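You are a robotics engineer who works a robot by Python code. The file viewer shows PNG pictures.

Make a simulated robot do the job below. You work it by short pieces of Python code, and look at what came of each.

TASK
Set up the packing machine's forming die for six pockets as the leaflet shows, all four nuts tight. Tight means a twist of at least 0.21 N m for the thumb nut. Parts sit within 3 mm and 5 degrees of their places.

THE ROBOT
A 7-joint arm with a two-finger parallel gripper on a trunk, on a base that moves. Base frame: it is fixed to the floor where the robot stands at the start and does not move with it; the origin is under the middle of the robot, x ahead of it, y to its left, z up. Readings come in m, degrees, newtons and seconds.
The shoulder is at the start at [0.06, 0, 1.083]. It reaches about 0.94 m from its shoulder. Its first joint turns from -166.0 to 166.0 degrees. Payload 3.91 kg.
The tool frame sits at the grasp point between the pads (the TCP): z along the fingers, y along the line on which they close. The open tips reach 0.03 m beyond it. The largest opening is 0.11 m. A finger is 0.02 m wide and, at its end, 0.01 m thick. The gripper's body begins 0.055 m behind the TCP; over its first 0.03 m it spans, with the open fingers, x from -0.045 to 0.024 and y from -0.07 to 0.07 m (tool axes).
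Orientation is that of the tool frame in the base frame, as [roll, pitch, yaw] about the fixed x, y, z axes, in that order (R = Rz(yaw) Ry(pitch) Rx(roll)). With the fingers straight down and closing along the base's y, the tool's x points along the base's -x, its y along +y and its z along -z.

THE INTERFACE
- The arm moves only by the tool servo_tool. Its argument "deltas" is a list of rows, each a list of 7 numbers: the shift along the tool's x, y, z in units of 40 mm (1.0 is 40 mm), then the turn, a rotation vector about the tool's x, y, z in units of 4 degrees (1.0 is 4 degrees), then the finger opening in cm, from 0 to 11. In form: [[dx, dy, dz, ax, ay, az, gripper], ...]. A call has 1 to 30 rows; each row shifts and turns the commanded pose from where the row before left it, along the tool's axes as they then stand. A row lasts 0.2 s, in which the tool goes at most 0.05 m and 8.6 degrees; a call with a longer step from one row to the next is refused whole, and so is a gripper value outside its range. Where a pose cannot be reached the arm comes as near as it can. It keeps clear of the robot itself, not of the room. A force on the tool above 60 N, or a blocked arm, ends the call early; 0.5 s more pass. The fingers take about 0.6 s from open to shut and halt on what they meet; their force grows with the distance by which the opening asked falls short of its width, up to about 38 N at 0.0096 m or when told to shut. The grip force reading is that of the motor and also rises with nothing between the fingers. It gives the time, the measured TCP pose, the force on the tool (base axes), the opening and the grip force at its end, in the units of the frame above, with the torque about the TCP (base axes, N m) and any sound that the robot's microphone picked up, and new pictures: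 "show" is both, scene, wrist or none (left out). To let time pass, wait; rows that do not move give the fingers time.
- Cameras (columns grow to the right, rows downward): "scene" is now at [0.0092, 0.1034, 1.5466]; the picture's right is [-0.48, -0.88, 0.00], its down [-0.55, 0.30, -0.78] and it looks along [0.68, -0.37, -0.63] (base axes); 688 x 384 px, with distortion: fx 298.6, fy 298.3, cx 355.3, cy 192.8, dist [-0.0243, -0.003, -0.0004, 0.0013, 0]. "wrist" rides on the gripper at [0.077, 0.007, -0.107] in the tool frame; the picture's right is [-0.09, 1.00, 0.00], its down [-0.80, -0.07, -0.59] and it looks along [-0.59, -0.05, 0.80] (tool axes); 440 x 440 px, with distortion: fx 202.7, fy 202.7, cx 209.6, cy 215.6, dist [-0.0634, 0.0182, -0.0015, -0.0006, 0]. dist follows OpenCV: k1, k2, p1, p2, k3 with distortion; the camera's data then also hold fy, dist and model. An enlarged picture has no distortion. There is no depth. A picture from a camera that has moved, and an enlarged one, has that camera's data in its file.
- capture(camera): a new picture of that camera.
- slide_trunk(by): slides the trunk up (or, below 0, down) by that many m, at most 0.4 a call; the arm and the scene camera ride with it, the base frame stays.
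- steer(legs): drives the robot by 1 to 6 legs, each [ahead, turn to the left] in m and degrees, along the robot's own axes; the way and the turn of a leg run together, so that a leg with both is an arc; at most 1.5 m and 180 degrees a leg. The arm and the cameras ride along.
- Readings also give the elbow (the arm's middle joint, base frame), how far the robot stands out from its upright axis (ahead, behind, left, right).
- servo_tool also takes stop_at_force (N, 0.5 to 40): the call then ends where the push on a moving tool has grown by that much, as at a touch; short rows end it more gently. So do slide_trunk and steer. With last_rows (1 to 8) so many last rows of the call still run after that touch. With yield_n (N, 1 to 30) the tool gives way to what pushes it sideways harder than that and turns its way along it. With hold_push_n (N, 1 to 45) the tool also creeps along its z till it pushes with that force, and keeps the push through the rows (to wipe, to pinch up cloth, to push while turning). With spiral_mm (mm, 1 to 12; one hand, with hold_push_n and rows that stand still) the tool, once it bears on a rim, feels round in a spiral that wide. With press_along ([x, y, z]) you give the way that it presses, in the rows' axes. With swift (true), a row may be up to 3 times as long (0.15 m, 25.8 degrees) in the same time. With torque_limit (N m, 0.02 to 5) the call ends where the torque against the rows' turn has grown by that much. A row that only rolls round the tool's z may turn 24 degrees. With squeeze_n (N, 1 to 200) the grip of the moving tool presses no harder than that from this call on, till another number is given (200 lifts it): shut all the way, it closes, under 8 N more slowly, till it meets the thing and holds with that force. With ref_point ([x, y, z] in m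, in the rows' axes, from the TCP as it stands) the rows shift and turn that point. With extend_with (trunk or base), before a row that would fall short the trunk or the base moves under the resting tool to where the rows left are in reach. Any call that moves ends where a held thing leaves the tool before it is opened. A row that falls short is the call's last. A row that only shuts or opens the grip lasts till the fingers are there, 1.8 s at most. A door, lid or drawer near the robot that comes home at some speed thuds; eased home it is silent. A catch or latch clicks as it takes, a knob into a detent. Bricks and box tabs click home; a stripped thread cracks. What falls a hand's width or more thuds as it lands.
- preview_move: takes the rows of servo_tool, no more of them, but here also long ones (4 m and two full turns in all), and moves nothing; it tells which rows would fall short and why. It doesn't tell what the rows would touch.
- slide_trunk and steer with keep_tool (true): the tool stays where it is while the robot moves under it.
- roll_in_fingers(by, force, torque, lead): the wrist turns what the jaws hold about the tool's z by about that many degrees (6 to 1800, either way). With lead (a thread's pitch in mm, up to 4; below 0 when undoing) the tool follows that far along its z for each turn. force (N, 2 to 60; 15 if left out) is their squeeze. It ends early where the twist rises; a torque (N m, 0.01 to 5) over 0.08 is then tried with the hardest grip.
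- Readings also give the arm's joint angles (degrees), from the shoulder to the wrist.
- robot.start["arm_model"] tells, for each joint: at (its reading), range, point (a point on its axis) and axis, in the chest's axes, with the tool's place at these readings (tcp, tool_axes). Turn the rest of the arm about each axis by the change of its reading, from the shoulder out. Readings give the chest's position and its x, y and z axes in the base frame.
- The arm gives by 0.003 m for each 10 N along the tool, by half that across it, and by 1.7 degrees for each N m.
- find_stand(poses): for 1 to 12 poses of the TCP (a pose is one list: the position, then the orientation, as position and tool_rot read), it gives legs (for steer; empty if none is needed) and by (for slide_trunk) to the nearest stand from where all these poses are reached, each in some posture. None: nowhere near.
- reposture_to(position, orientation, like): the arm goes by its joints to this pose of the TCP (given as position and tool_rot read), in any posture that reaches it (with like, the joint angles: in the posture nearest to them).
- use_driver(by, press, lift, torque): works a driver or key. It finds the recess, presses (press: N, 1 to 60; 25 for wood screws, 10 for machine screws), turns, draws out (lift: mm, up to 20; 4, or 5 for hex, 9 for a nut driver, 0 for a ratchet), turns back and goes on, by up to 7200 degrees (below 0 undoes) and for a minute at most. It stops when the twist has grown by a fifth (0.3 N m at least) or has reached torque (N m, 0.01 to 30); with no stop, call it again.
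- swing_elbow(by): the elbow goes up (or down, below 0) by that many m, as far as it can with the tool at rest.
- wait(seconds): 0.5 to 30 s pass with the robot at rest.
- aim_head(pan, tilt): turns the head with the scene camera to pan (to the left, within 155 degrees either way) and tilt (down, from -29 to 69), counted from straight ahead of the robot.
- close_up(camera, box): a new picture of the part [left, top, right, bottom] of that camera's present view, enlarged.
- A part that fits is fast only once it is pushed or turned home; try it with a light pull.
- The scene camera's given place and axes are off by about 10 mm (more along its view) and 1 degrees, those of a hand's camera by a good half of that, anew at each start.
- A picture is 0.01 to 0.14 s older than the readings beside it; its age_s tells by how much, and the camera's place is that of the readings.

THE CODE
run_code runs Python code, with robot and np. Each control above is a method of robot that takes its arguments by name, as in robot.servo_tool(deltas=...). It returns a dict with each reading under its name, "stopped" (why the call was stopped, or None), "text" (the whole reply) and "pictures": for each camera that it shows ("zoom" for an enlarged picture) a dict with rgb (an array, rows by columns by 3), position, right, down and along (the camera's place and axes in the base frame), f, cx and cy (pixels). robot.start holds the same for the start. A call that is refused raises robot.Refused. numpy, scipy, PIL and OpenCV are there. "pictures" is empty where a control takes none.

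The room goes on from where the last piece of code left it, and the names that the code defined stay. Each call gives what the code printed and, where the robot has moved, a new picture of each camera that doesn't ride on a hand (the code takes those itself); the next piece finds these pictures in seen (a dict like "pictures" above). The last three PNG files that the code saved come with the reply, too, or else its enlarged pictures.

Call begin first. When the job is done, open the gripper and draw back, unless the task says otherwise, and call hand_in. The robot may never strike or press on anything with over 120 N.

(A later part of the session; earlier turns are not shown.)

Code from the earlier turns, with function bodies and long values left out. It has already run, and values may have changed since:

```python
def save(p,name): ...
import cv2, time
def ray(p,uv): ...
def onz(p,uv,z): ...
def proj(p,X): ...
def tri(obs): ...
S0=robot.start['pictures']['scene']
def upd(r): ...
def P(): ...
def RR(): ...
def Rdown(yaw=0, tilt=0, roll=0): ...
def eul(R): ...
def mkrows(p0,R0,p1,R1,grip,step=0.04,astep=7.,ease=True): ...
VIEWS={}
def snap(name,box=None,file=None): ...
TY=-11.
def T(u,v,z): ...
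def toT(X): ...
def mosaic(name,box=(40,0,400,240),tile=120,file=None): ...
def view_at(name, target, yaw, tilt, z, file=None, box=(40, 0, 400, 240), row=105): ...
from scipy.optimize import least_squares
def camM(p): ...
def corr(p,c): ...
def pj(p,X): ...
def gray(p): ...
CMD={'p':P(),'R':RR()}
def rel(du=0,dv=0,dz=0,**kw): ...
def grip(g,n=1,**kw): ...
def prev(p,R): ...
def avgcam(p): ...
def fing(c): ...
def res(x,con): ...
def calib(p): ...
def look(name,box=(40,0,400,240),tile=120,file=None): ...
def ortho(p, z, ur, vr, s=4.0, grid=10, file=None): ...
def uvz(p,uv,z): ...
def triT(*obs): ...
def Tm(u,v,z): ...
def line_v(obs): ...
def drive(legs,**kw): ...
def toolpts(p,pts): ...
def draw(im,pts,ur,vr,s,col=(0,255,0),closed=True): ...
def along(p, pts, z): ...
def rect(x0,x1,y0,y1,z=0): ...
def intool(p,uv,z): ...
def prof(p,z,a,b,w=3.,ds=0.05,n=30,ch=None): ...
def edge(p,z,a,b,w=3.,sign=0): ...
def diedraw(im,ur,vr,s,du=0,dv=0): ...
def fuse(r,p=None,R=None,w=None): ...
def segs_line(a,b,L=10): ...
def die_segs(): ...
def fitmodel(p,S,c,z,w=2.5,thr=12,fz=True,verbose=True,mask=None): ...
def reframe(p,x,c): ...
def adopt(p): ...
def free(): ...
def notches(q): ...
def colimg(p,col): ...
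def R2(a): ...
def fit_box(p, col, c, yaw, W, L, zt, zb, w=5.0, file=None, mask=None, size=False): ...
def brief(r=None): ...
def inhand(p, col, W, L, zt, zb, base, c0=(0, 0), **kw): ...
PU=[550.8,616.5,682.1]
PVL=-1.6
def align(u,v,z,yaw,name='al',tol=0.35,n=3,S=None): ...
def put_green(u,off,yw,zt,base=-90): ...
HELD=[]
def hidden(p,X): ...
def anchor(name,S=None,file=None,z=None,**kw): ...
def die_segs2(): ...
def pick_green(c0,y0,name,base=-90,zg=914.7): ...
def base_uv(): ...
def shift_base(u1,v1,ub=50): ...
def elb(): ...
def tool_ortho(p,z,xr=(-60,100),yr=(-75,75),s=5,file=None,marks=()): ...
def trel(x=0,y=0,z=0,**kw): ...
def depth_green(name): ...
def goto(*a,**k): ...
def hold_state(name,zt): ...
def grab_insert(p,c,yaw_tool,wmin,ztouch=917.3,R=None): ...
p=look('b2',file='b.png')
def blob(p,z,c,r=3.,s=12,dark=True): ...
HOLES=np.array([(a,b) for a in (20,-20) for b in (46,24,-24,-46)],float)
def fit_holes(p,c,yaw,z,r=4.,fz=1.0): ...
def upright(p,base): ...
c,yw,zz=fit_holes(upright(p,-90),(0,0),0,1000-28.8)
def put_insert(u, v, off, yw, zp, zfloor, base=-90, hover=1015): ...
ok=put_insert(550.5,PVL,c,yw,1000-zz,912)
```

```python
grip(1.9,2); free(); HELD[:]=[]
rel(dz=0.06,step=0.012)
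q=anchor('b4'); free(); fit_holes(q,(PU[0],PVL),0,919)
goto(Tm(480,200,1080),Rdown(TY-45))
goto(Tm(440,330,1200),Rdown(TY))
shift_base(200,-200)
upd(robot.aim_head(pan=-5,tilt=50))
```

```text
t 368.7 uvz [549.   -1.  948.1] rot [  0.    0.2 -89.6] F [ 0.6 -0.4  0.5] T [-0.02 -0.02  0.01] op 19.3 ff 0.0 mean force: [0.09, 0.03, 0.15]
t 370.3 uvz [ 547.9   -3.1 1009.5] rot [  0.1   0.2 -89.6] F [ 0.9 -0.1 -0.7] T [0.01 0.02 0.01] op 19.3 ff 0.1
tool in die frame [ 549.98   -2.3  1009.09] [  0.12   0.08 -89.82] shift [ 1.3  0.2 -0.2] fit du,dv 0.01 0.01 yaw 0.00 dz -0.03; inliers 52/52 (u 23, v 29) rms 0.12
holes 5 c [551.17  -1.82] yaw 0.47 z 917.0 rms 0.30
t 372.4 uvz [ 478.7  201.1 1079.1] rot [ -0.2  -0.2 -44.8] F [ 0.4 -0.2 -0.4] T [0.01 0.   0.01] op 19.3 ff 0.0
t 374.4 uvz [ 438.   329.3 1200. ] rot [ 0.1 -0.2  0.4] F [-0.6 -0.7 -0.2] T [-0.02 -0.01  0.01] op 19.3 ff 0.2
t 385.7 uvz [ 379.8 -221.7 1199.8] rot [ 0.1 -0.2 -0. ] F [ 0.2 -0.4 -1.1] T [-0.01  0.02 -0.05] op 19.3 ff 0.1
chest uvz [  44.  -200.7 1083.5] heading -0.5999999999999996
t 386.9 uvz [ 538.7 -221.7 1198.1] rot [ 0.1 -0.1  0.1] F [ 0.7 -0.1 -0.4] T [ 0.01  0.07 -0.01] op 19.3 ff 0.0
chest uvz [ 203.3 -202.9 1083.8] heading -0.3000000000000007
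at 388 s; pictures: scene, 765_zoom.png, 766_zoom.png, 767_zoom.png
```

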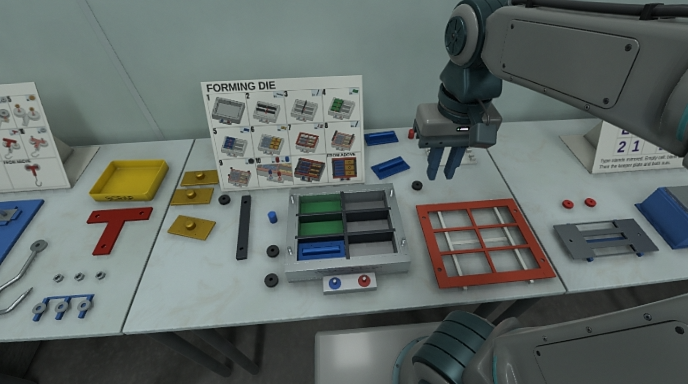

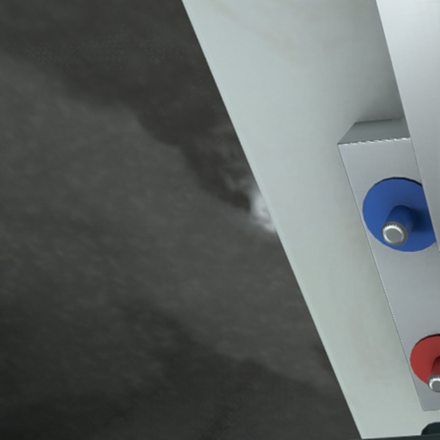

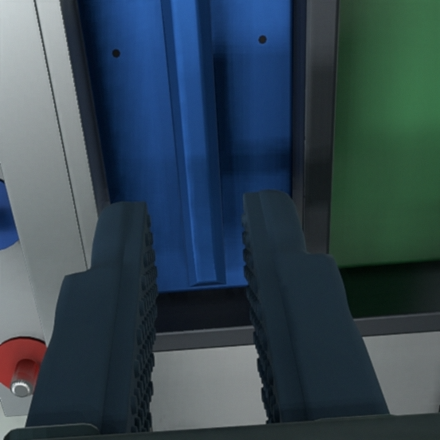

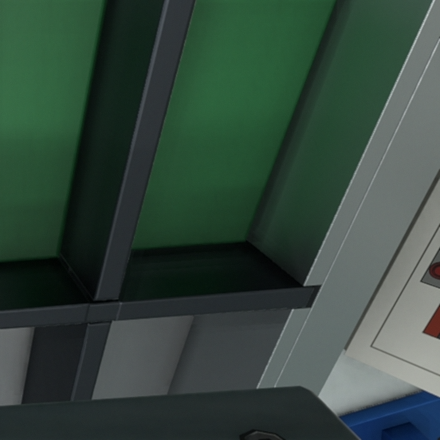

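```python
drive([[0.028,0]])
goto(Tm(700,-300,1120),Rdown(TY+90),grip=11)
r=robot.swing_elbow(by=0.25); fuse(r); elb()
prev(Tm(900,-290,1050),Rdown(TY+85,10))
goto(Tm(900,-290,1050),Rdown(TY+85,10),step=0.025); elb()
p=look('r1',file='a.png')
```

```text
t 389.1 uvz [ 564.3 -221.9 1199.4] rot [ 0.1 -0.2  0.1] F [ 1.  -0.5 -1. ] T [0.   0.04 0.01] op 19.3 ff 0.0
chest uvz [ 228.6 -202.  1083.2] heading -0.1999999999999993
t 392.3 uvz [ 699.6 -300.5 1120.8] rot [ 0.4  0.1 90.4] F [ 0.4  0.4 -0.1] T [0.01 0.05 0.02] op 109.9 ff 0.0
elbow [ 392. -195. 1452.] [-18.2, 10.4, -34.9, 108.7, 6.5, 63.1, -110.0]
every row is in reach
t 395.7 uvz [ 901.2 -289.6 1050.1] rot [ -0.1 -10.   85.1] F [ 0.2 -0.5 -0.5] T [-0.02 -0.01  0.01] op 109.9 ff 0.1
elbow [ 576. -209. 1336.] [-2.7, 43.5, -24.4, 69.7, 27.6, 73.4, -110.3]
at 396 s; pictures: scene, a.png
```

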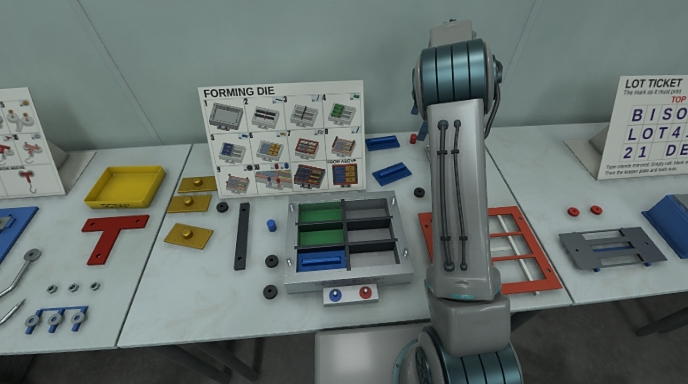

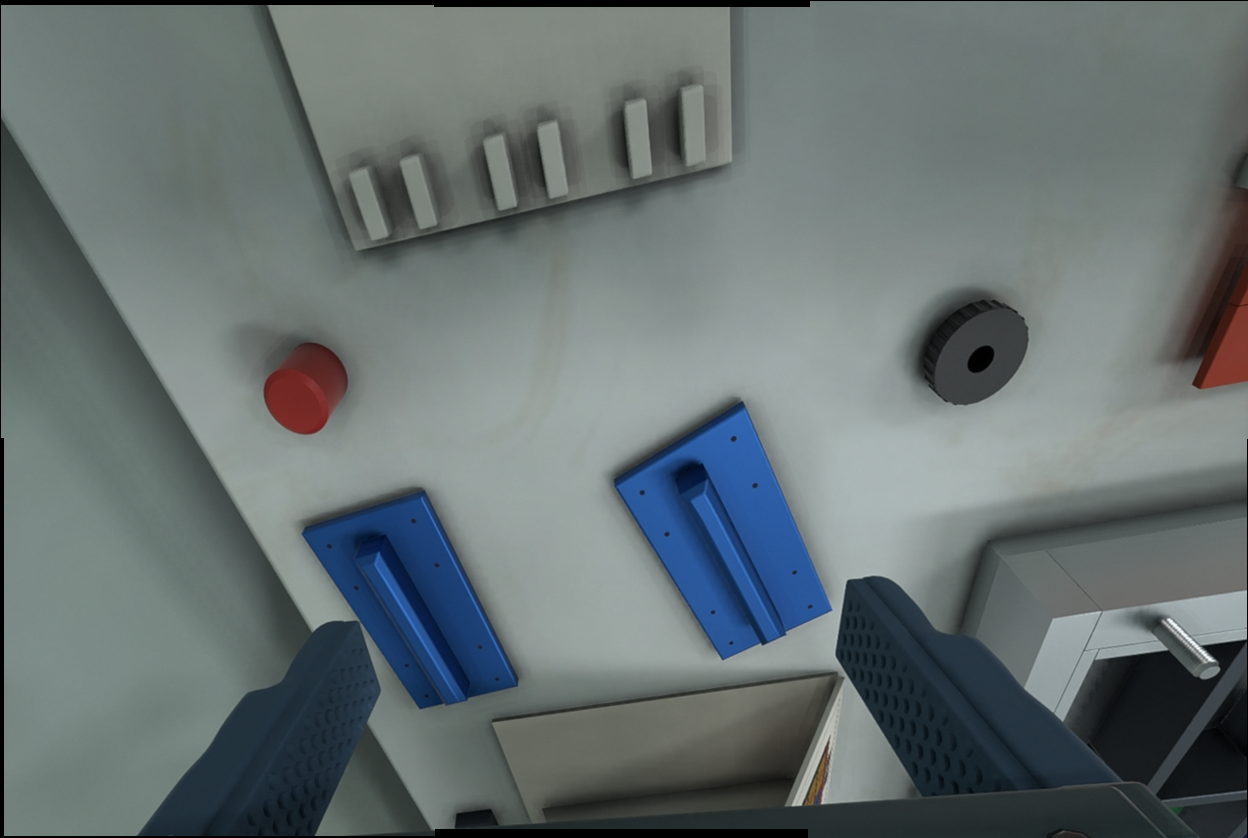

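```python
H2=uvz(p,[(734,439),(642,493),(810,607),(731,643)],889); H3=uvz(p,[(414,521),(329,546),(497,679),(427,696)],889)
def pose4(H):
    c=H[:,:2].mean(0); d=(H[2,:2]+H[3,:2]-H[0,:2]-H[1,:2]); return c,np.degrees(np.arctan2(-d[0],d[1]))
print(pose4(H2),pose4(H3))
B2=fit_holes(p,*pose4(H2),889); B3=fit_holes(p,*pose4(H3),889)
print('cap',uvz(p,[(297,401)],906),'stand',uvz(p,[(492,721),(838,673),(541,820)],884))
prev(Tm(960,-260,1030),Rdown(TY+88,35))
goto(Tm(960,-260,1030),Rdown(TY+88,35),step=0.02,astep=4); elb()
p=look('r2',file='a.png')
```

```text
(array([ 849.9, -215.9]), np.float64(22.03211401570429)) (array([ 996.375, -208.2  ]), np.float64(6.432653924138282))
holes 8 c [ 850.15 -216.65] yaw 22.08 z 889.6 rms 0.02
holes 8 c [ 996.33 -208.85] yaw 6.42 z 889.6 rms 0.04
cap [[ 998.6 -313.8  906. ]] stand [[ 984.3 -130.5  884. ]
 [ 794.8 -130.5  884. ]
 [ 978.2  -33.8  884. ]]
every row is in reach
t 397.7 uvz [ 960.2 -260.8 1031.2] rot [ -0.2 -34.9  88. ] F [-0.1  0.5 -0.2] T [ 0.01  0.   -0.01] op 109.9 ff 0.2
elbow [ 625. -271. 1253.] [9.8, 58.0, -11.4, 47.7, 43.2, 86.8, -112.3]
at 398 s; pictures: scene, a.png
```

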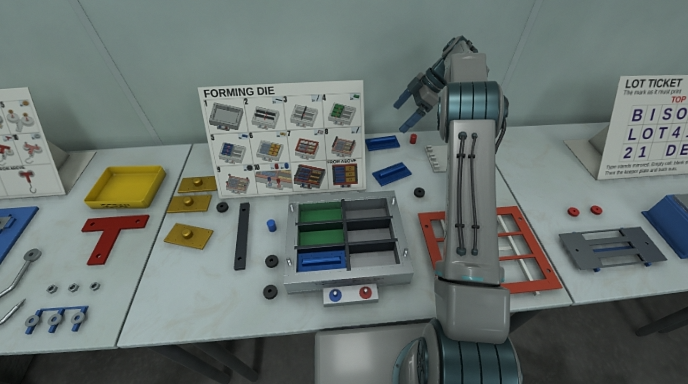

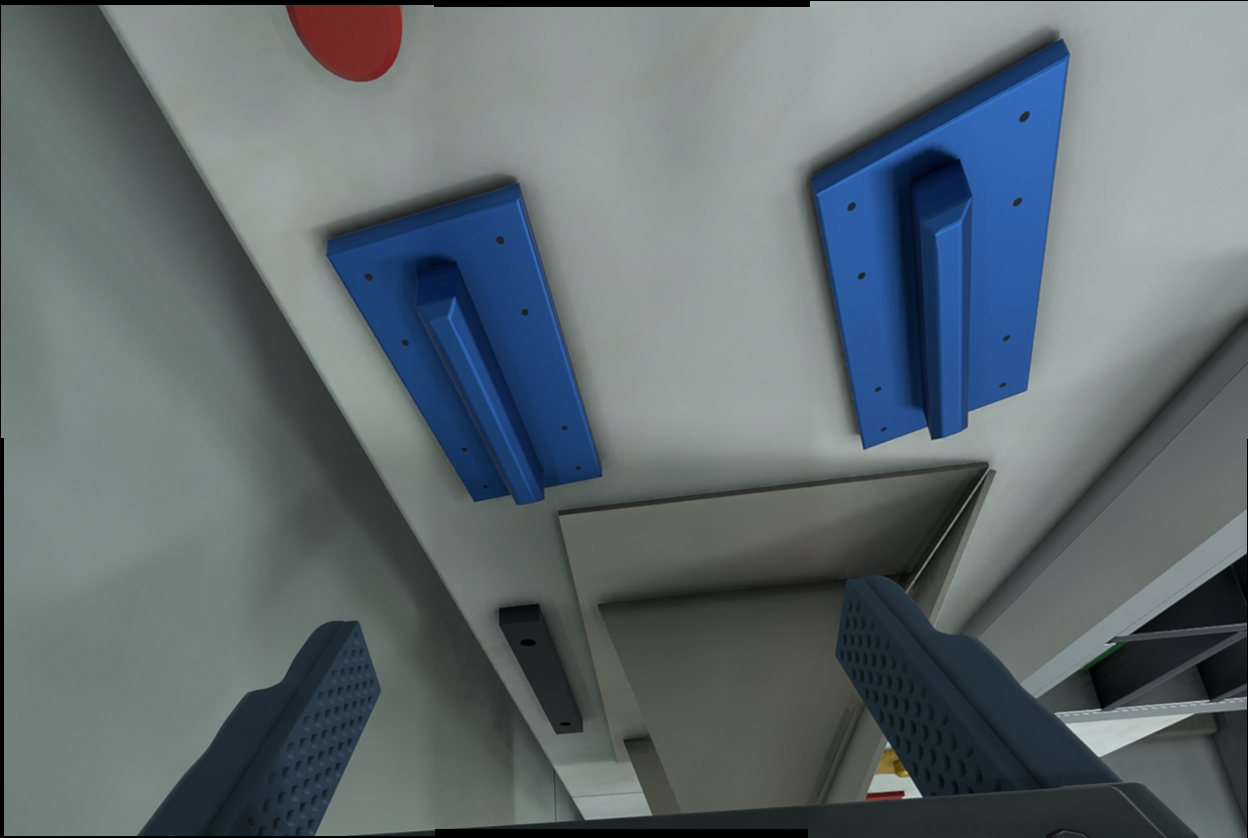

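```python
print('bar',uvz(p,[(528,642),(565,723),(501,624),(541,619),(556,734),(583,732)],893.5), triT(('r2',(528,642)),('d1',(1208,727))))
print('gusset',uvz(p,[(598,604),(850,580),(624,740)],885),'edge',uvz(p,[(100,7),(570,790)],882))
goto(Tm(880,-270,1020),Rdown(TY+112),step=0.02,astep=5,grip=2.4); elb()
goto(Tm(850,-218,962),step=0.015); elb()
p=look('r3',file='a.png'); c,yw,zz=fit_holes(p,B2[0],B2[1],889.3)
```

```text
bar [[1019.   -25.9  893.5]
 [1017.4  124.2  893.5]
 [1029.9  -51.4  893.5]
 [1006.2  -52.6  893.5]
 [1028.9  150.1  893.5]
 [1005.4  150.8  893.5]] (array([1018.5,  -27.5,  893.1]), array([1.1, 1.1]))
gusset [[973.3 -48.2 885. ]
 [830.9 -46.7 885. ]
 [972.4 208.4 885. ]] edge [[1055.  -311.2  882. ]
 [1049.4  397.8  882. ]]
t 399.9 uvz [ 879.2 -270.5 1019.5] rot [ -0.1  -0.2 111.7] F [ 0.  -0.7 -0.4] T [-0.02  0.02 -0.02] op 23.4 ff 0.0
elbow [ 566. -181. 1347.] [-8.6, 40.9, -23.8, 78.9, 17.4, 63.8, -129.9]
t 401.8 uvz [ 849.9 -218.5  960.7] rot [ -0.1  -0.2 111.5] F [-0.6 -0.4  0. ] T [-0.02 -0.01 -0.03] op 23.4 ff 0.1
elbow [ 557. -150. 1347.] [-14.9, 40.7, -23.5, 90.6, 19.3, 52.8, -127.4]
holes 6 c [ 849.28 -217.68] yaw 22.02 z 889.5 rms 1.50
at 402 s; pictures: scene, a.png
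```

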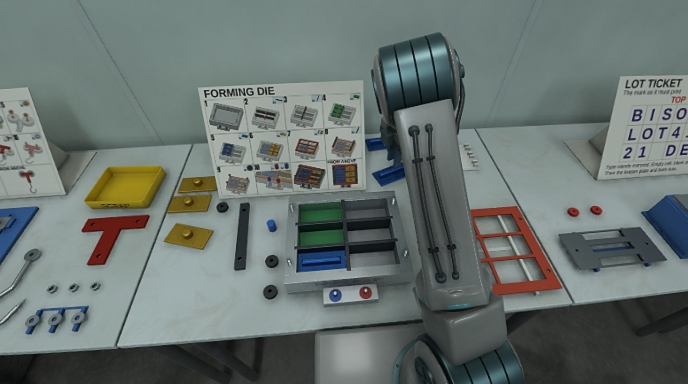

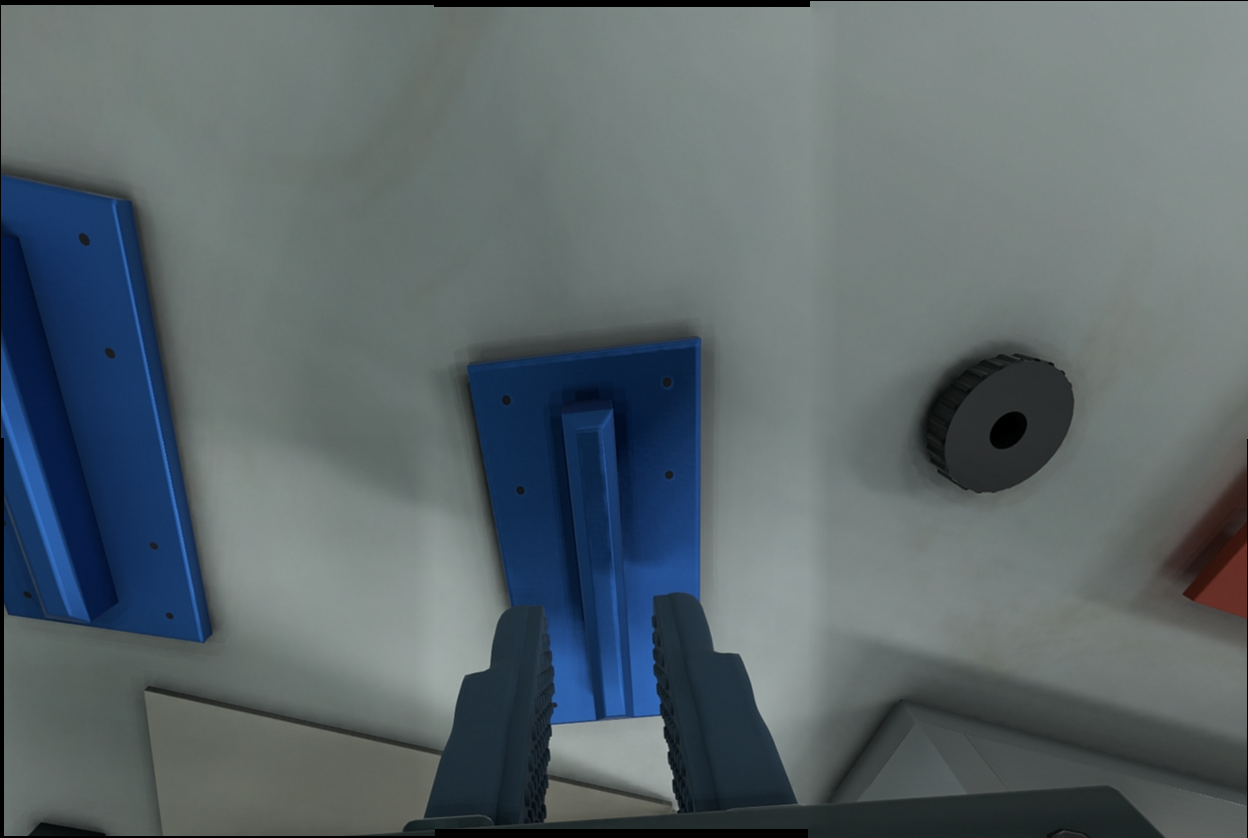

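```python
def fit_holes(p,c,yaw,z,r=4.,fz=1.0):
    c=np.array(c,float); cam=toT(p['position'])*1000; keep=HELD[:]; HELD[:]=[]
    obs=[(h,blob(p,z,c+R2(yaw)@h,r)) for h in HOLES if not hidden(p,Tm(*(c+R2(yaw)@h),z))]; obs=[(h,b) for h,b in obs if b is not None]; HELD[:]=keep
    assert len(obs)>=3,len(obs)
    def f(x):
        k=(cam[2]-z)/(cam[2]-z-x[3])
        return np.r_[np.ravel([(cam[:2]+(x[:2]+R2(x[2])@h-cam[:2])*k-b)/0.07 for h,b in obs]),x[3]/fz]
    s=least_squares(f,np.r_[c,yaw,0],loss='soft_l1'); x=s.x
    print('holes',len(obs),'c',x[:2].round(2),'yaw %.2f z %.1f'%(x[2],z+x[3]),'rms %.2f'%(np.sqrt(np.mean(f(x)[:-1]**2))*0.07)); return x[:2],x[2],z+x[3]
def upright(p,base):
    R0=Rdown(TY+base); Rr=R0@p['R'].T; q=dict(p); q['position']=Tm(0,0,1000)+Rr@(p['position']-p['tcp'])
    for k in ('right','down','along'): q[k]=Rr@p[k]
    q['tcp']=Tm(0,0,1000); q['R']=R0
    return q
c,yw,zz=fit_holes(p,B2[0],B2[1],889.3)
grab_insert(p,c,yw+90,0.009)
goto(Tm(850,-240,960),step=0.015)
goto(Tm(720,-300,1020),step=0.025)
goto(Tm(700,-300,1020),Rdown(TY),step=0.025)
goto(Tm(670,-250,1020),Rdown(TY-90),step=0.025)
p=look('r4'); c,yw,zz=fit_holes(upright(p,-90),(0,0),0,1000-29.5)
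ok=put_insert(682.1,PVL,c,yw,1000-zz,911.5); print(ok)
q=look('r5',file='a.png')
```

```text
holes 4 c [ 849.19 -217.61] yaw 22.11 z 888.8 rms 0.01
t 405.3 uvz [ 849.7 -217.8  917.7] rot [  0.2   0.2 112.1] F [0.3 0.5 1.2] T [-0.   -0.04  0.02] op 23.4 ff 0.0 stopped in row 10: the force on the tool changed by as much as was asked; the commanded pose now lies on the row's line, as far along as the tool got
t 407.0 uvz [ 849.4 -215.9  918.4] rot [  0.2   0.2 112.1] F [-0.6 -0.3  0.1] T [-0.06 -0.01 -0.01] op 11.5 ff 38.3 mean force: [-0.07, 0.09, 0.13]
t 408.7 uvz [ 849.2 -216.4  927. ] rot [  0.2   0.2 112.1] F [-0.1  0.1 -2.1] T [-0.01 -0.   -0.04] op 11.5 ff 37.8 mean force: [-0.06, 0.0, -1.64]
t 410.0 uvz [ 848.4 -239.6  959.8] rot [  0.2   0.2 112.1] F [ 0.2 -0.2 -2.2] T [-0.02  0.01 -0.01] op 11.5 ff 38.3
t 412.1 uvz [ 719.6 -300.8 1019.4] rot [  0.2   0.2 112.1] F [ 0.3 -0.3 -2.3] T [-0.01  0.01  0.01] op 11.5 ff 38.0
t 416.2 uvz [ 700.8 -300.  1020. ] rot [0.1 0.  0.5] F [-0.1 -0.4 -1.5] T [-0.01 -0.   -0.01] op 11.5 ff 37.9
t 419.5 uvz [ 670.5 -249.8 1019.2] rot [  0.2  -0.1 -89.4] F [-0.5 -0.7 -2.5] T [-0.01  0.02 -0.01] op 11.5 ff 38.0
holes 4 c [-0.08 -0.29] yaw -0.06 z 963.8 rms 0.02
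t 422.3 uvz [ 681.5   -1.5 1013.4] rot [  0.1   0.  -89.9] F [-0.4  0.  -1.3] T [-0.03  0.04  0.01] op 11.5 ff 37.5
tool in die frame [683.5   -1.01 989.12] [  0.17  -0.08 -90.22] shift [0.7 0.  0.8] fit du,dv 0.03 0.00 yaw 0.01 dz 0.01; inliers 33/33 (u 15, v 18) rms 0.12
tool in die frame [682.29  -1.51 988.06] [  0.11  -0.05 -90.19] shift [ 0.2 -0.7 -0.3] fit du,dv 0.00 -0.01 yaw -0.01 dz -0.01; inliers 33/33 (u 15, v 18) rms 0.11
tool in die frame [681.92  -1.28 988.83] [ -0.31  -0.07 -89.69] shift [-0.3 -0.6  0.3] fit du,dv 0.00 -0.01 yaw 0.01 dz -0.00; inliers 35/35 (u 16, v 19) rms 0.12
t 426.2 uvz [680.   -1.5 976.2] rot [  0.2   0.3 -89.5] F [-0.5 -1.4 -2.1] T [-0.03 -0.02 -0.03] op 11.5 ff 38.0
t 428.9 uvz [681.2  -1.9 955.5] rot [  0.2   0.3 -89.4] F [ 1.  -1.7 -1.8] T [-0.04  0.02 -0.04] op 11.5 ff 38.4 stopped in row 10: the force on the tool changed by as much as was asked; the commanded pose now lies on the row's line, as far along as the tool got
plate bottom at 911.3 floor 911.5
True
at 429 s; pictures: scene, a.png
```

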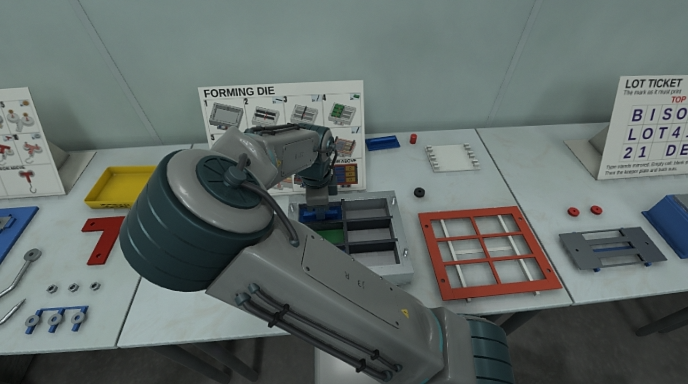

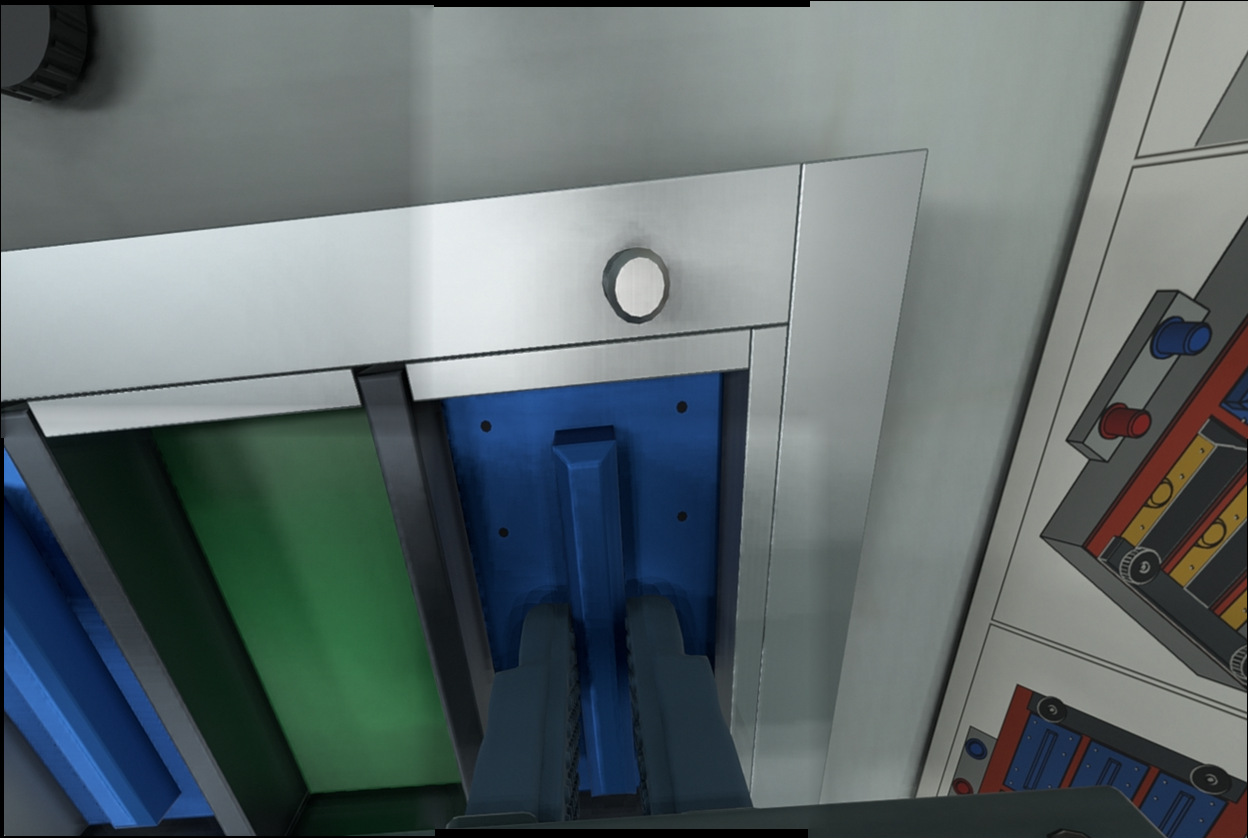

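```python
grip(1.9,2); free(); HELD[:]=[]
rel(dz=0.06,step=0.012)
q=anchor('b4'); free(); fit_holes(q,(PU[2],PVL),0,919)
goto(Tm(680,-250,1040),Rdown(TY-20),quiet=True)
goto(Tm(740,-300,1040),Rdown(TY+96.4),grip=2.4); elb()
r=robot.swing_elbow(by=0.25); fuse(r); elb()
goto(Tm(960,-270,980),step=0.025); elb()
prev(Tm(996,-209,915),CMD['R'])
goto(Tm(996,-212,950),step=0.012); elb()
p=look('r6',file='a.png'); c,yw,zz=fit_holes(p,B3[0],B3[1],889.3)
```

```text
t 429.4 uvz [679.6  -0.6 954.7] rot [  0.2   0.3 -89.5] F [ 0.3  0.2 -0.6] T [-0.01  0.01  0.02] op 19.6 ff 0.1 mean force: [-0.04, -0.08, -0.68]
t 431.2 uvz [ 680.9   -0.1 1015.5] rot [  0.2   0.3 -89.5] F [ 0.4 -0.2 -0.4] T [0.03 0.02 0.01] op 19.6 ff 0.0
tool in die frame [ 681.21   -0.66 1014.37] [  0.19   0.32 -89.72] shift [-0.1 -0.2 -1.3] fit du,dv -0.01 -0.00 yaw 0.00 dz -0.00; inliers 54/54 (u 25, v 29) rms 0.11
holes 4 c [682.17  -1.52] yaw 0.14 z 918.8 rms 0.01
t 438.1 uvz [ 740.9 -299.4 1041.6] rot [ 0.   0.2 96.6] F [ 0.4 -0.6  0. ] T [-0.02 -0.    0.  ] op 24.1 ff 0.0
elbow [ 461. -180. 1421.] [-16.0, 22.2, -34.0, 108.4, 15.0, 53.8, -121.9]
elbow [ 456. -204. 1426.] [-5.8, 20.4, -21.2, 108.3, 8.8, 52.8, -116.3]
t 441.6 uvz [ 958.8 -268.7  980.8] rot [ 0.1  0.2 96.4] F [ 0.4 -0.8 -0.8] T [0.02 0.02 0.01] op 24.1 ff 0.1
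elbow [ 625. -205. 1268.] [-2.1, 55.6, -16.1, 55.5, 13.8, 70.6, -108.8]
every row is in reach
t 443.7 uvz [ 996.1 -212.1  951. ] rot [ 0.   0.1 96.4] F [ 0.3 -0.4 -0.7] T [-0.01 -0.03  0.  ] op 24.1 ff 0.1
elbow [ 647. -186. 1206.] [-4.8, 65.1, -15.0, 40.9, 13.8, 75.2, -102.1]
holes 4 c [ 995.95 -209.3 ] yaw 6.60 z 889.1 rms 0.02
at 444 s; pictures: scene, a.png
```

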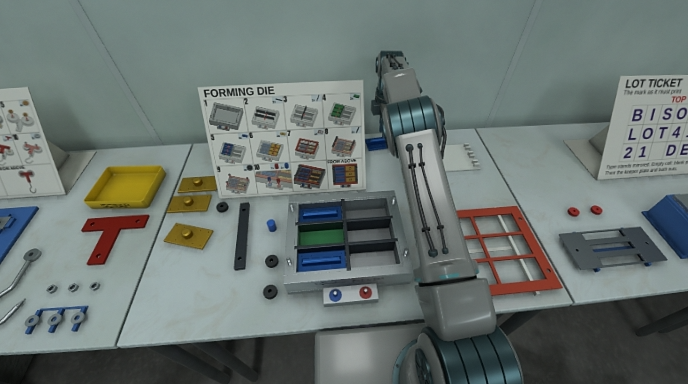

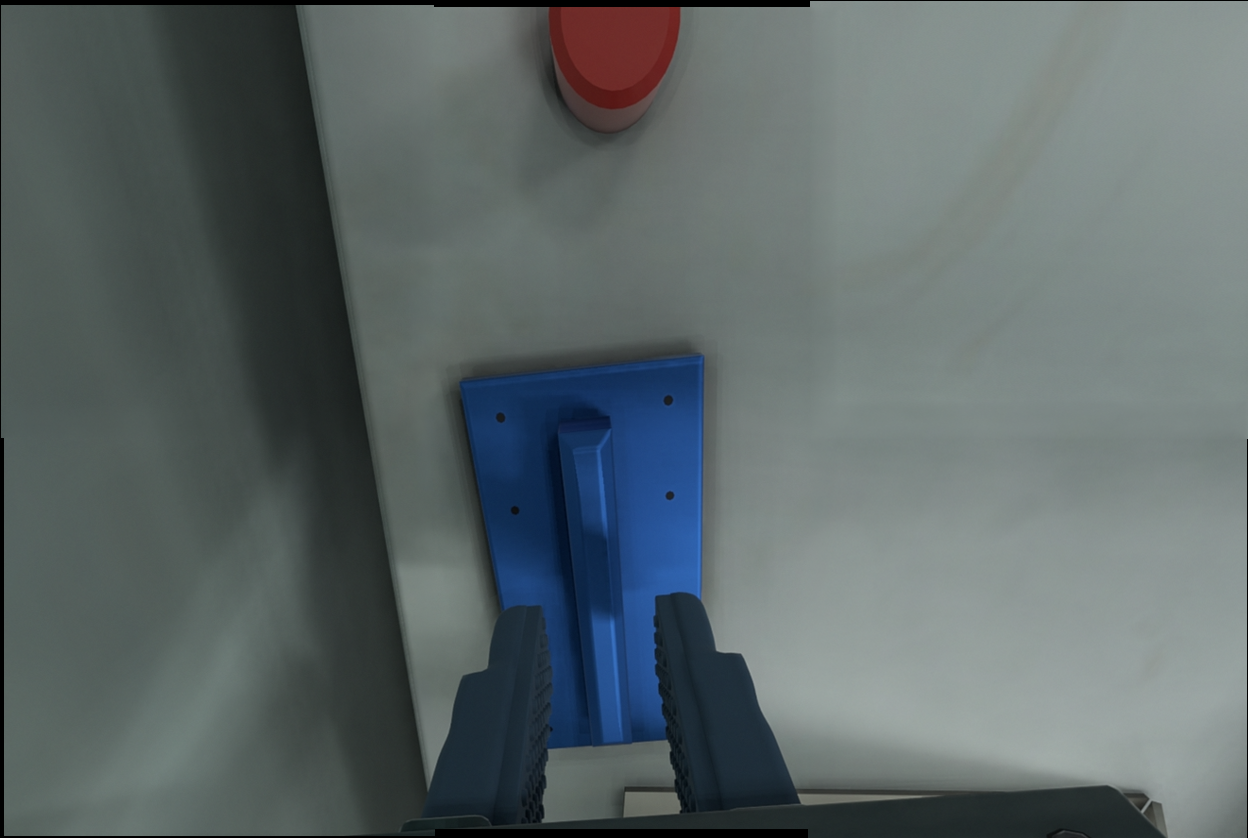

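```python
def chk(tag='',z0=30):
    p=look('chk',box=(140,90,260,210),tile=120)
    print(tag,end=' '); c,yw,zz=fit_holes(upright(p,-90),(0,0),0,1000-z0,fz=10); return c,yw,zz
adopt(p)
goto(Tm(*c,935),Rdown(TY+yw+90),step=0.01,quiet=True)
r=goto(Tm(*c,913),step=0.003,stop_at_force=3)
rel(dz=0.001,step=0.001,quiet=True)
grip(0,3); free(); chk('gripped')
rel(dz=0.008,step=0.003,hold=4); chk('lifted')
goto(Tm(990,-235,935),step=0.01); chk('1')
goto(Tm(860,-240,940),step=0.015); chk('2')
goto(Tm(780,-270,960),step=0.015); chk('3')
```

```text
t 446.9 uvz [ 996.7 -207.7  917.8] rot [ 0.   0.1 96.4] F [0.5 1.2 0.4] T [-0.02  0.03 -0.03] op 24.0 ff 0.1 stopped in row 9: the force on the tool changed by as much as was asked; the commanded pose now lies on the row's line, as far along as the tool got
t 448.5 uvz [ 996.  -207.5  918.7] rot [ 0.   0.1 96.4] F [-0.6 -1.5  0.5] T [ 0.   -0.01  0.  ] op 11.6 ff 38.4 mean force: [0.31, -0.05, 0.06]
gripped holes 4 c [-0.07  0.5 ] yaw 0.14 z 970.0 rms 0.02
t 450.2 uvz [ 995.2 -208.7  926.3] rot [ 0.   0.1 96.4] F [-0.7 -0.8 -1.6] T [-0.01  0.01  0.  ] op 11.6 ff 38.1 mean force: [-0.21, 0.17, -1.58]
lifted holes 4 c [-0.07  0.5 ] yaw 0.10 z 970.0 rms 0.02
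t 451.5 uvz [ 990.  -236.2  934.9] rot [ 0.   0.1 96.4] F [-0.8 -0.1 -0.9] T [ 0.02  0.01 -0.02] op 11.6 ff 37.5
1 holes 4 c [-0.08  0.48] yaw 0.09 z 970.0 rms 0.01
t 453.8 uvz [ 861.  -239.9  941.5] rot [ 0.   0.1 96.4] F [-0.5  0.6 -2.2] T [-0.    0.01  0.  ] op 11.6 ff 37.6
2 holes 4 c [-0.1   0.46] yaw 0.04 z 969.9 rms 0.01
t 455.6 uvz [ 779.5 -271.9  961. ] rot [ 0.   0.1 96.4] F [-0.8 -0.1 -2.5] T [ 0.02 -0.01 -0.02] op 11.6 ff 38.0
3 holes 4 c [-0.08  0.48] yaw 0.04 z 970.0 rms 0.01
at 456 s; pictures: scene, 879_zoom.png, 881_zoom.png, 883_zoom.png
```

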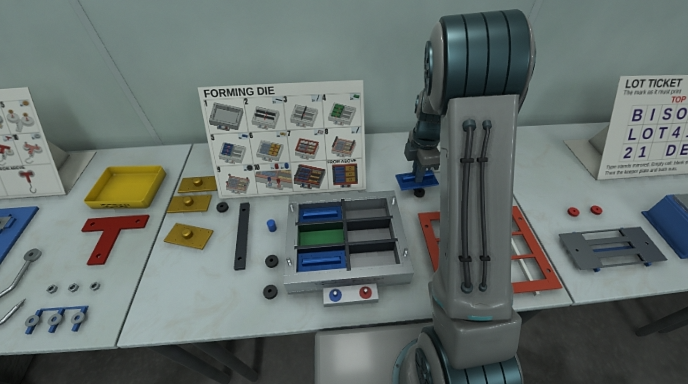

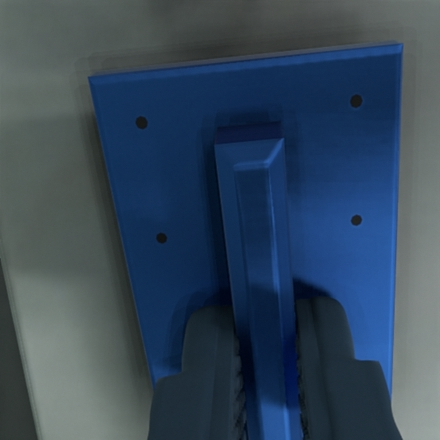

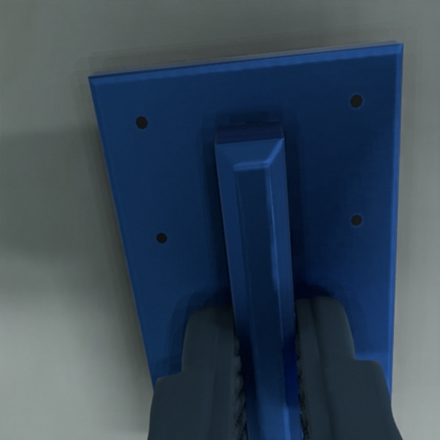

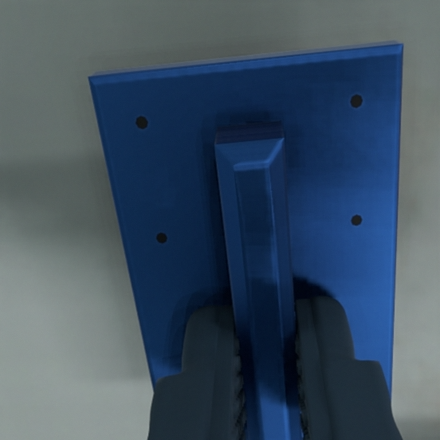

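```python
goto(Tm(720,-300,1015),step=0.015); chk('4')
goto(Tm(700,-300,1015),Rdown(TY),step=0.02,astep=5); chk('5')
goto(Tm(670,-250,1015),Rdown(TY-90),step=0.02,astep=5); c,yw,zz=chk('6')
ok=put_insert(616.4,PVL,c,yw,1000-zz,911.5); print(ok); chk('7')
q=look('r5',file='a.png')
```

```text
t 457.5 uvz [ 720.4 -300.9 1013.8] rot [ 0.1  0.1 96.4] F [-0.8 -0.4 -1.3] T [-0.    0.01  0.  ] op 11.6 ff 38.0
4 holes 4 c [-0.09  0.47] yaw 0.02 z 969.9 rms 0.01
t 462.0 uvz [ 700.5 -301.3 1015.3] rot [0.1 0.1 0.4] F [-0.7  0.6 -1.2] T [ 0.02 -0.02  0.02] op 11.6 ff 38.2
5 holes 4 c [-0.09  0.49] yaw -0.03 z 970.0 rms 0.01
t 466.5 uvz [ 669.7 -249.7 1016.3] rot [  0.1  -0.1 -89.9] F [ 0.7 -0.2 -0.7] T [-0.03 -0.03  0.01] op 11.6 ff 38.1
6 holes 4 c [-0.08  0.48] yaw -0.03 z 970.0 rms 0.01
t 469.2 uvz [ 615.7   -2.1 1015.4] rot [  0.1   0.2 -89.9] F [-0.   0.1 -2. ] T [-0.01 -0.01 -0.01] op 11.6 ff 37.9
tool in die frame [617.11  -2.96 983.2 ] [  0.06   0.2  -90.16] shift [0.8 0.2 0.2] fit du,dv -0.00 0.00 yaw -0.00 dz 0.00; inliers 60/61 (u 34, v 26) rms 0.12
tool in die frame [617.46  -1.69 982.63] [ -0.    -0.21 -90.14] shift [ 0.3 -0.1 -0. ] fit du,dv -0.00 -0.00 yaw -0.00 dz -0.01; inliers 60/61 (u 34, v 26) rms 0.11
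tool in die frame [616.13  -2.88 983.01] [  0.03   0.16 -89.68] shift [ 0.1 -0.6  0.5] fit du,dv 0.00 0.00 yaw -0.01 dz -0.00; inliers 60/61 (u 34, v 26) rms 0.11
tool in die frame [616.41  -1.36 982.25] [  0.05   0.11 -90.11] shift [ 0.   0.4 -1. ] fit du,dv 0.00 0.00 yaw -0.00 dz 0.00; inliers 58/60 (u 32, v 26) rms 0.11
t 473.8 uvz [615.1  -3.3 971.7] rot [ -0.   -0.3 -89.8] F [ 0.   0.8 -2.1] T [-0.01 -0.01 -0.01] op 11.6 ff 38.2
t 476.3 uvz [616.2  -2.2 949.2] rot [ -0.   -0.3 -89.8] F [-0.5  0.6 -2.4] T [ 0.03  0.03 -0.02] op 11.6 ff 38.2 stopped in row 10: the force on the tool changed by as much as was asked; the commanded pose now lies on the row's line, as far along as the tool got
plate bottom at 911.2 floor 911.5
True
7 holes 4 c [-0.11  0.51] yaw -0.08 z 970.1 rms 0.01
at 476 s; pictures: scene, a.png
```

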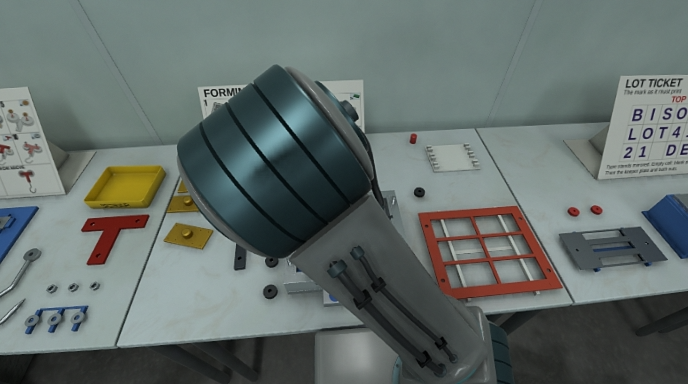

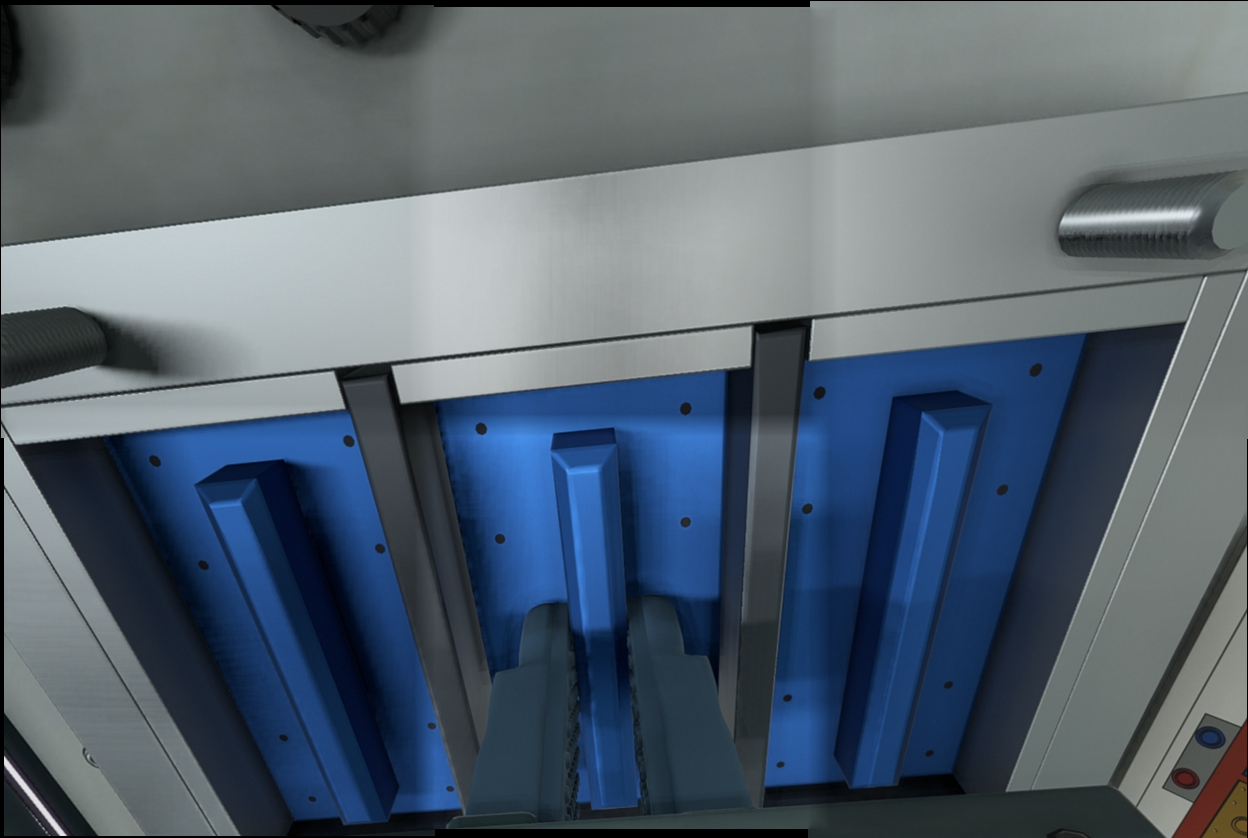

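```python
grip(1.9,2); free(); HELD[:]=[]
rel(dz=0.06,step=0.012)
q=anchor('b4'); free()
for u in PU: fit_holes(q,(u,PVL),0,919)
goto(Tm(680,-250,1040),Rdown(TY-20),quiet=True)
goto(Tm(740,-330,1040),Rdown(TY+90),grip=4); elb()
r=upd(robot.aim_head(pan=0,tilt=35)); S3=r['pictures']['scene']
def enh(a): 
    g=cv2.cvtColor(a,cv2.COLOR_RGB2GRAY).astype(np.float32); return np.clip(128+(cv2.GaussianBlur(g,(0,0),0.8)-cv2.GaussianBlur(g,(0,0),6))*8,0,255).astype(np.uint8)
save(np.vstack([enh(S0['rgb']),enh(S3['rgb'])]),'a.png')
```

```text
t 477.1 uvz [616.4  -1.9 949.2] rot [ -0.   -0.3 -89.8] F [-0.2 -0.   0.1] T [0. 0. 0.] op 19.3 ff 0.0 mean force: [0.17, -0.01, -0.22]
t 478.8 uvz [ 615.3   -2.2 1008.7] rot [ -0.   -0.3 -89.8] F [-0.  -0.3 -0.4] T [-0.03 -0.02 -0.05] op 19.3 ff 0.1
tool in die frame [ 616.13   -2.7  1008.87] [  0.05  -0.32 -90.11] shift [0.1 0.3 0.3] fit du,dv -0.01 -0.00 yaw -0.00 dz -0.02; inliers 77/78 (u 41, v 36) rms 0.15
holes 6 c [550.32  -1.55] yaw -0.03 z 918.6 rms 0.02
holes 4 c [616.72  -1.85] yaw -0.21 z 918.8 rms 0.01
holes 7 c [682.53  -1.5 ] yaw 0.19 z 918.8 rms 0.01
t 485.7 uvz [ 741.2 -328.9 1040.3] rot [ 0.1  0.  90.2] F [ 0.2  0.2 -0.5] T [-0.03 -0.01 -0.02] op 40.2 ff 0.1
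elbow [ 465. -202. 1425.] [-6.0, 22.2, -26.2, 106.7, 11.8, 54.0, -116.0]
at 487 s; pictures: scene, a.png
```

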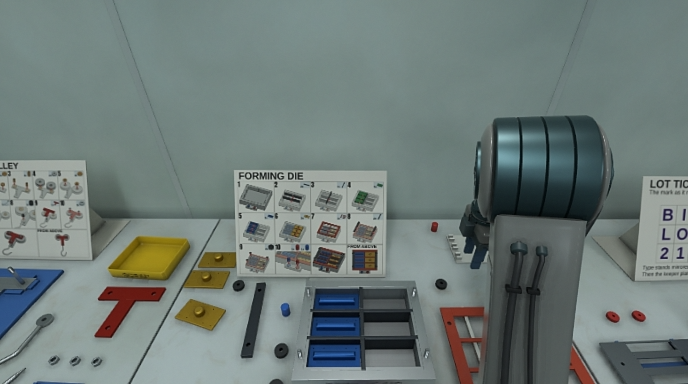

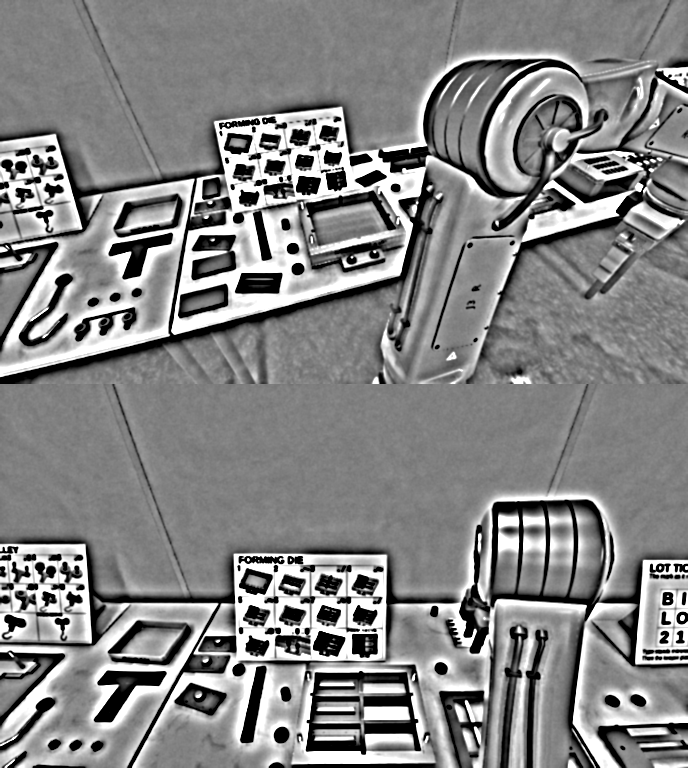

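```python
def vline(obs):
    A=[];b=[]
    for p,uv in obs:
        o=toT(p['position'])[:2]; d=toT(ray(p,uv)[0])[:2]; n=np.array([-d[1],d[0]]); A.append(n); b.append(n@o)
    return np.linalg.lstsq(np.array(A),np.array(b),rcond=None)[0]*1000
print(vline([(S0,(113,78)),(S3,(144,90))]),vline([(S0,(455,20)),(S3,(571,45))]))
print(vline([(S0,(113,78)),(VIEWS['r2'],(555,795))]),vline([(S3,(144,90)),(VIEWS['r2'],(555,795))]), vline([(VIEWS['h5'],(718,724)),(VIEWS['r2'],(555,795))]))
cv2.imwrite('a.png',cv2.resize(VIEWS['r2']['rgb'][600:838,400:700,::-1],None,fx=3,fy=3))
cv2.imwrite('b.png',cv2.resize(VIEWS['h5']['rgb'][660:760,600:900,::-1],None,fx=3,fy=3))
```

```text
[1125.5719  552.1609] [ 5545.0425 -3629.2753]
[1088.8673  537.66  ] [1087.0629  525.4191] [1092.1078  559.6444]
at 487 s; pictures: a.png, b.png
```

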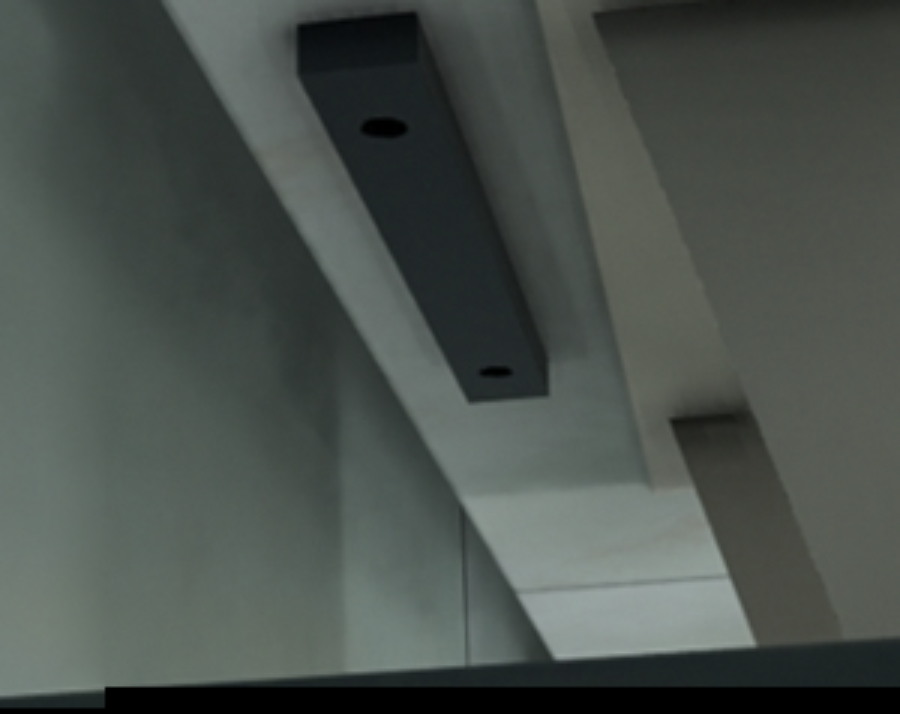

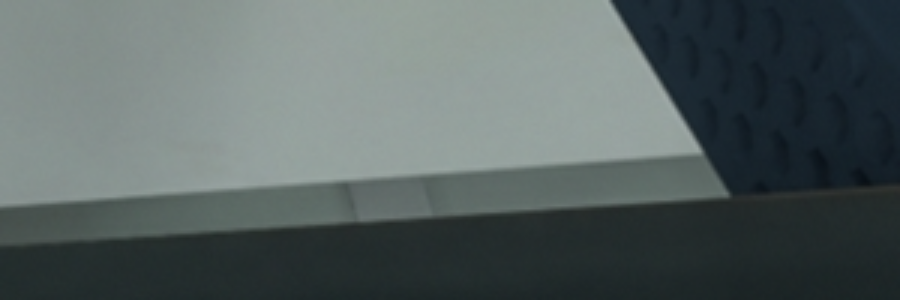

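```python
goto(Tm(800,-420,1060),Rdown(TY-20,50),step=0.03)
pa=look('wa',file='a.png')
goto(Tm(820,-640,1080),Rdown(TY+10,50),step=0.03)
pb=look('wb',file='b.png')
```

```text
t 490.9 uvz [ 801.4 -419.8 1060.6] rot [ -0.2 -50.  -19.6] F [-0.   0.7  0.5] T [0.04 0.03 0.02] op 40.2 ff 0.0
t 493.2 uvz [ 819.5 -640.6 1080.2] rot [  0.6 -49.9   9.8] F [-1.  -0.4  0. ] T [-0.03 -0.02 -0.01] op 40.2 ff 0.1
at 493 s; pictures: scene, a.png, b.png
```

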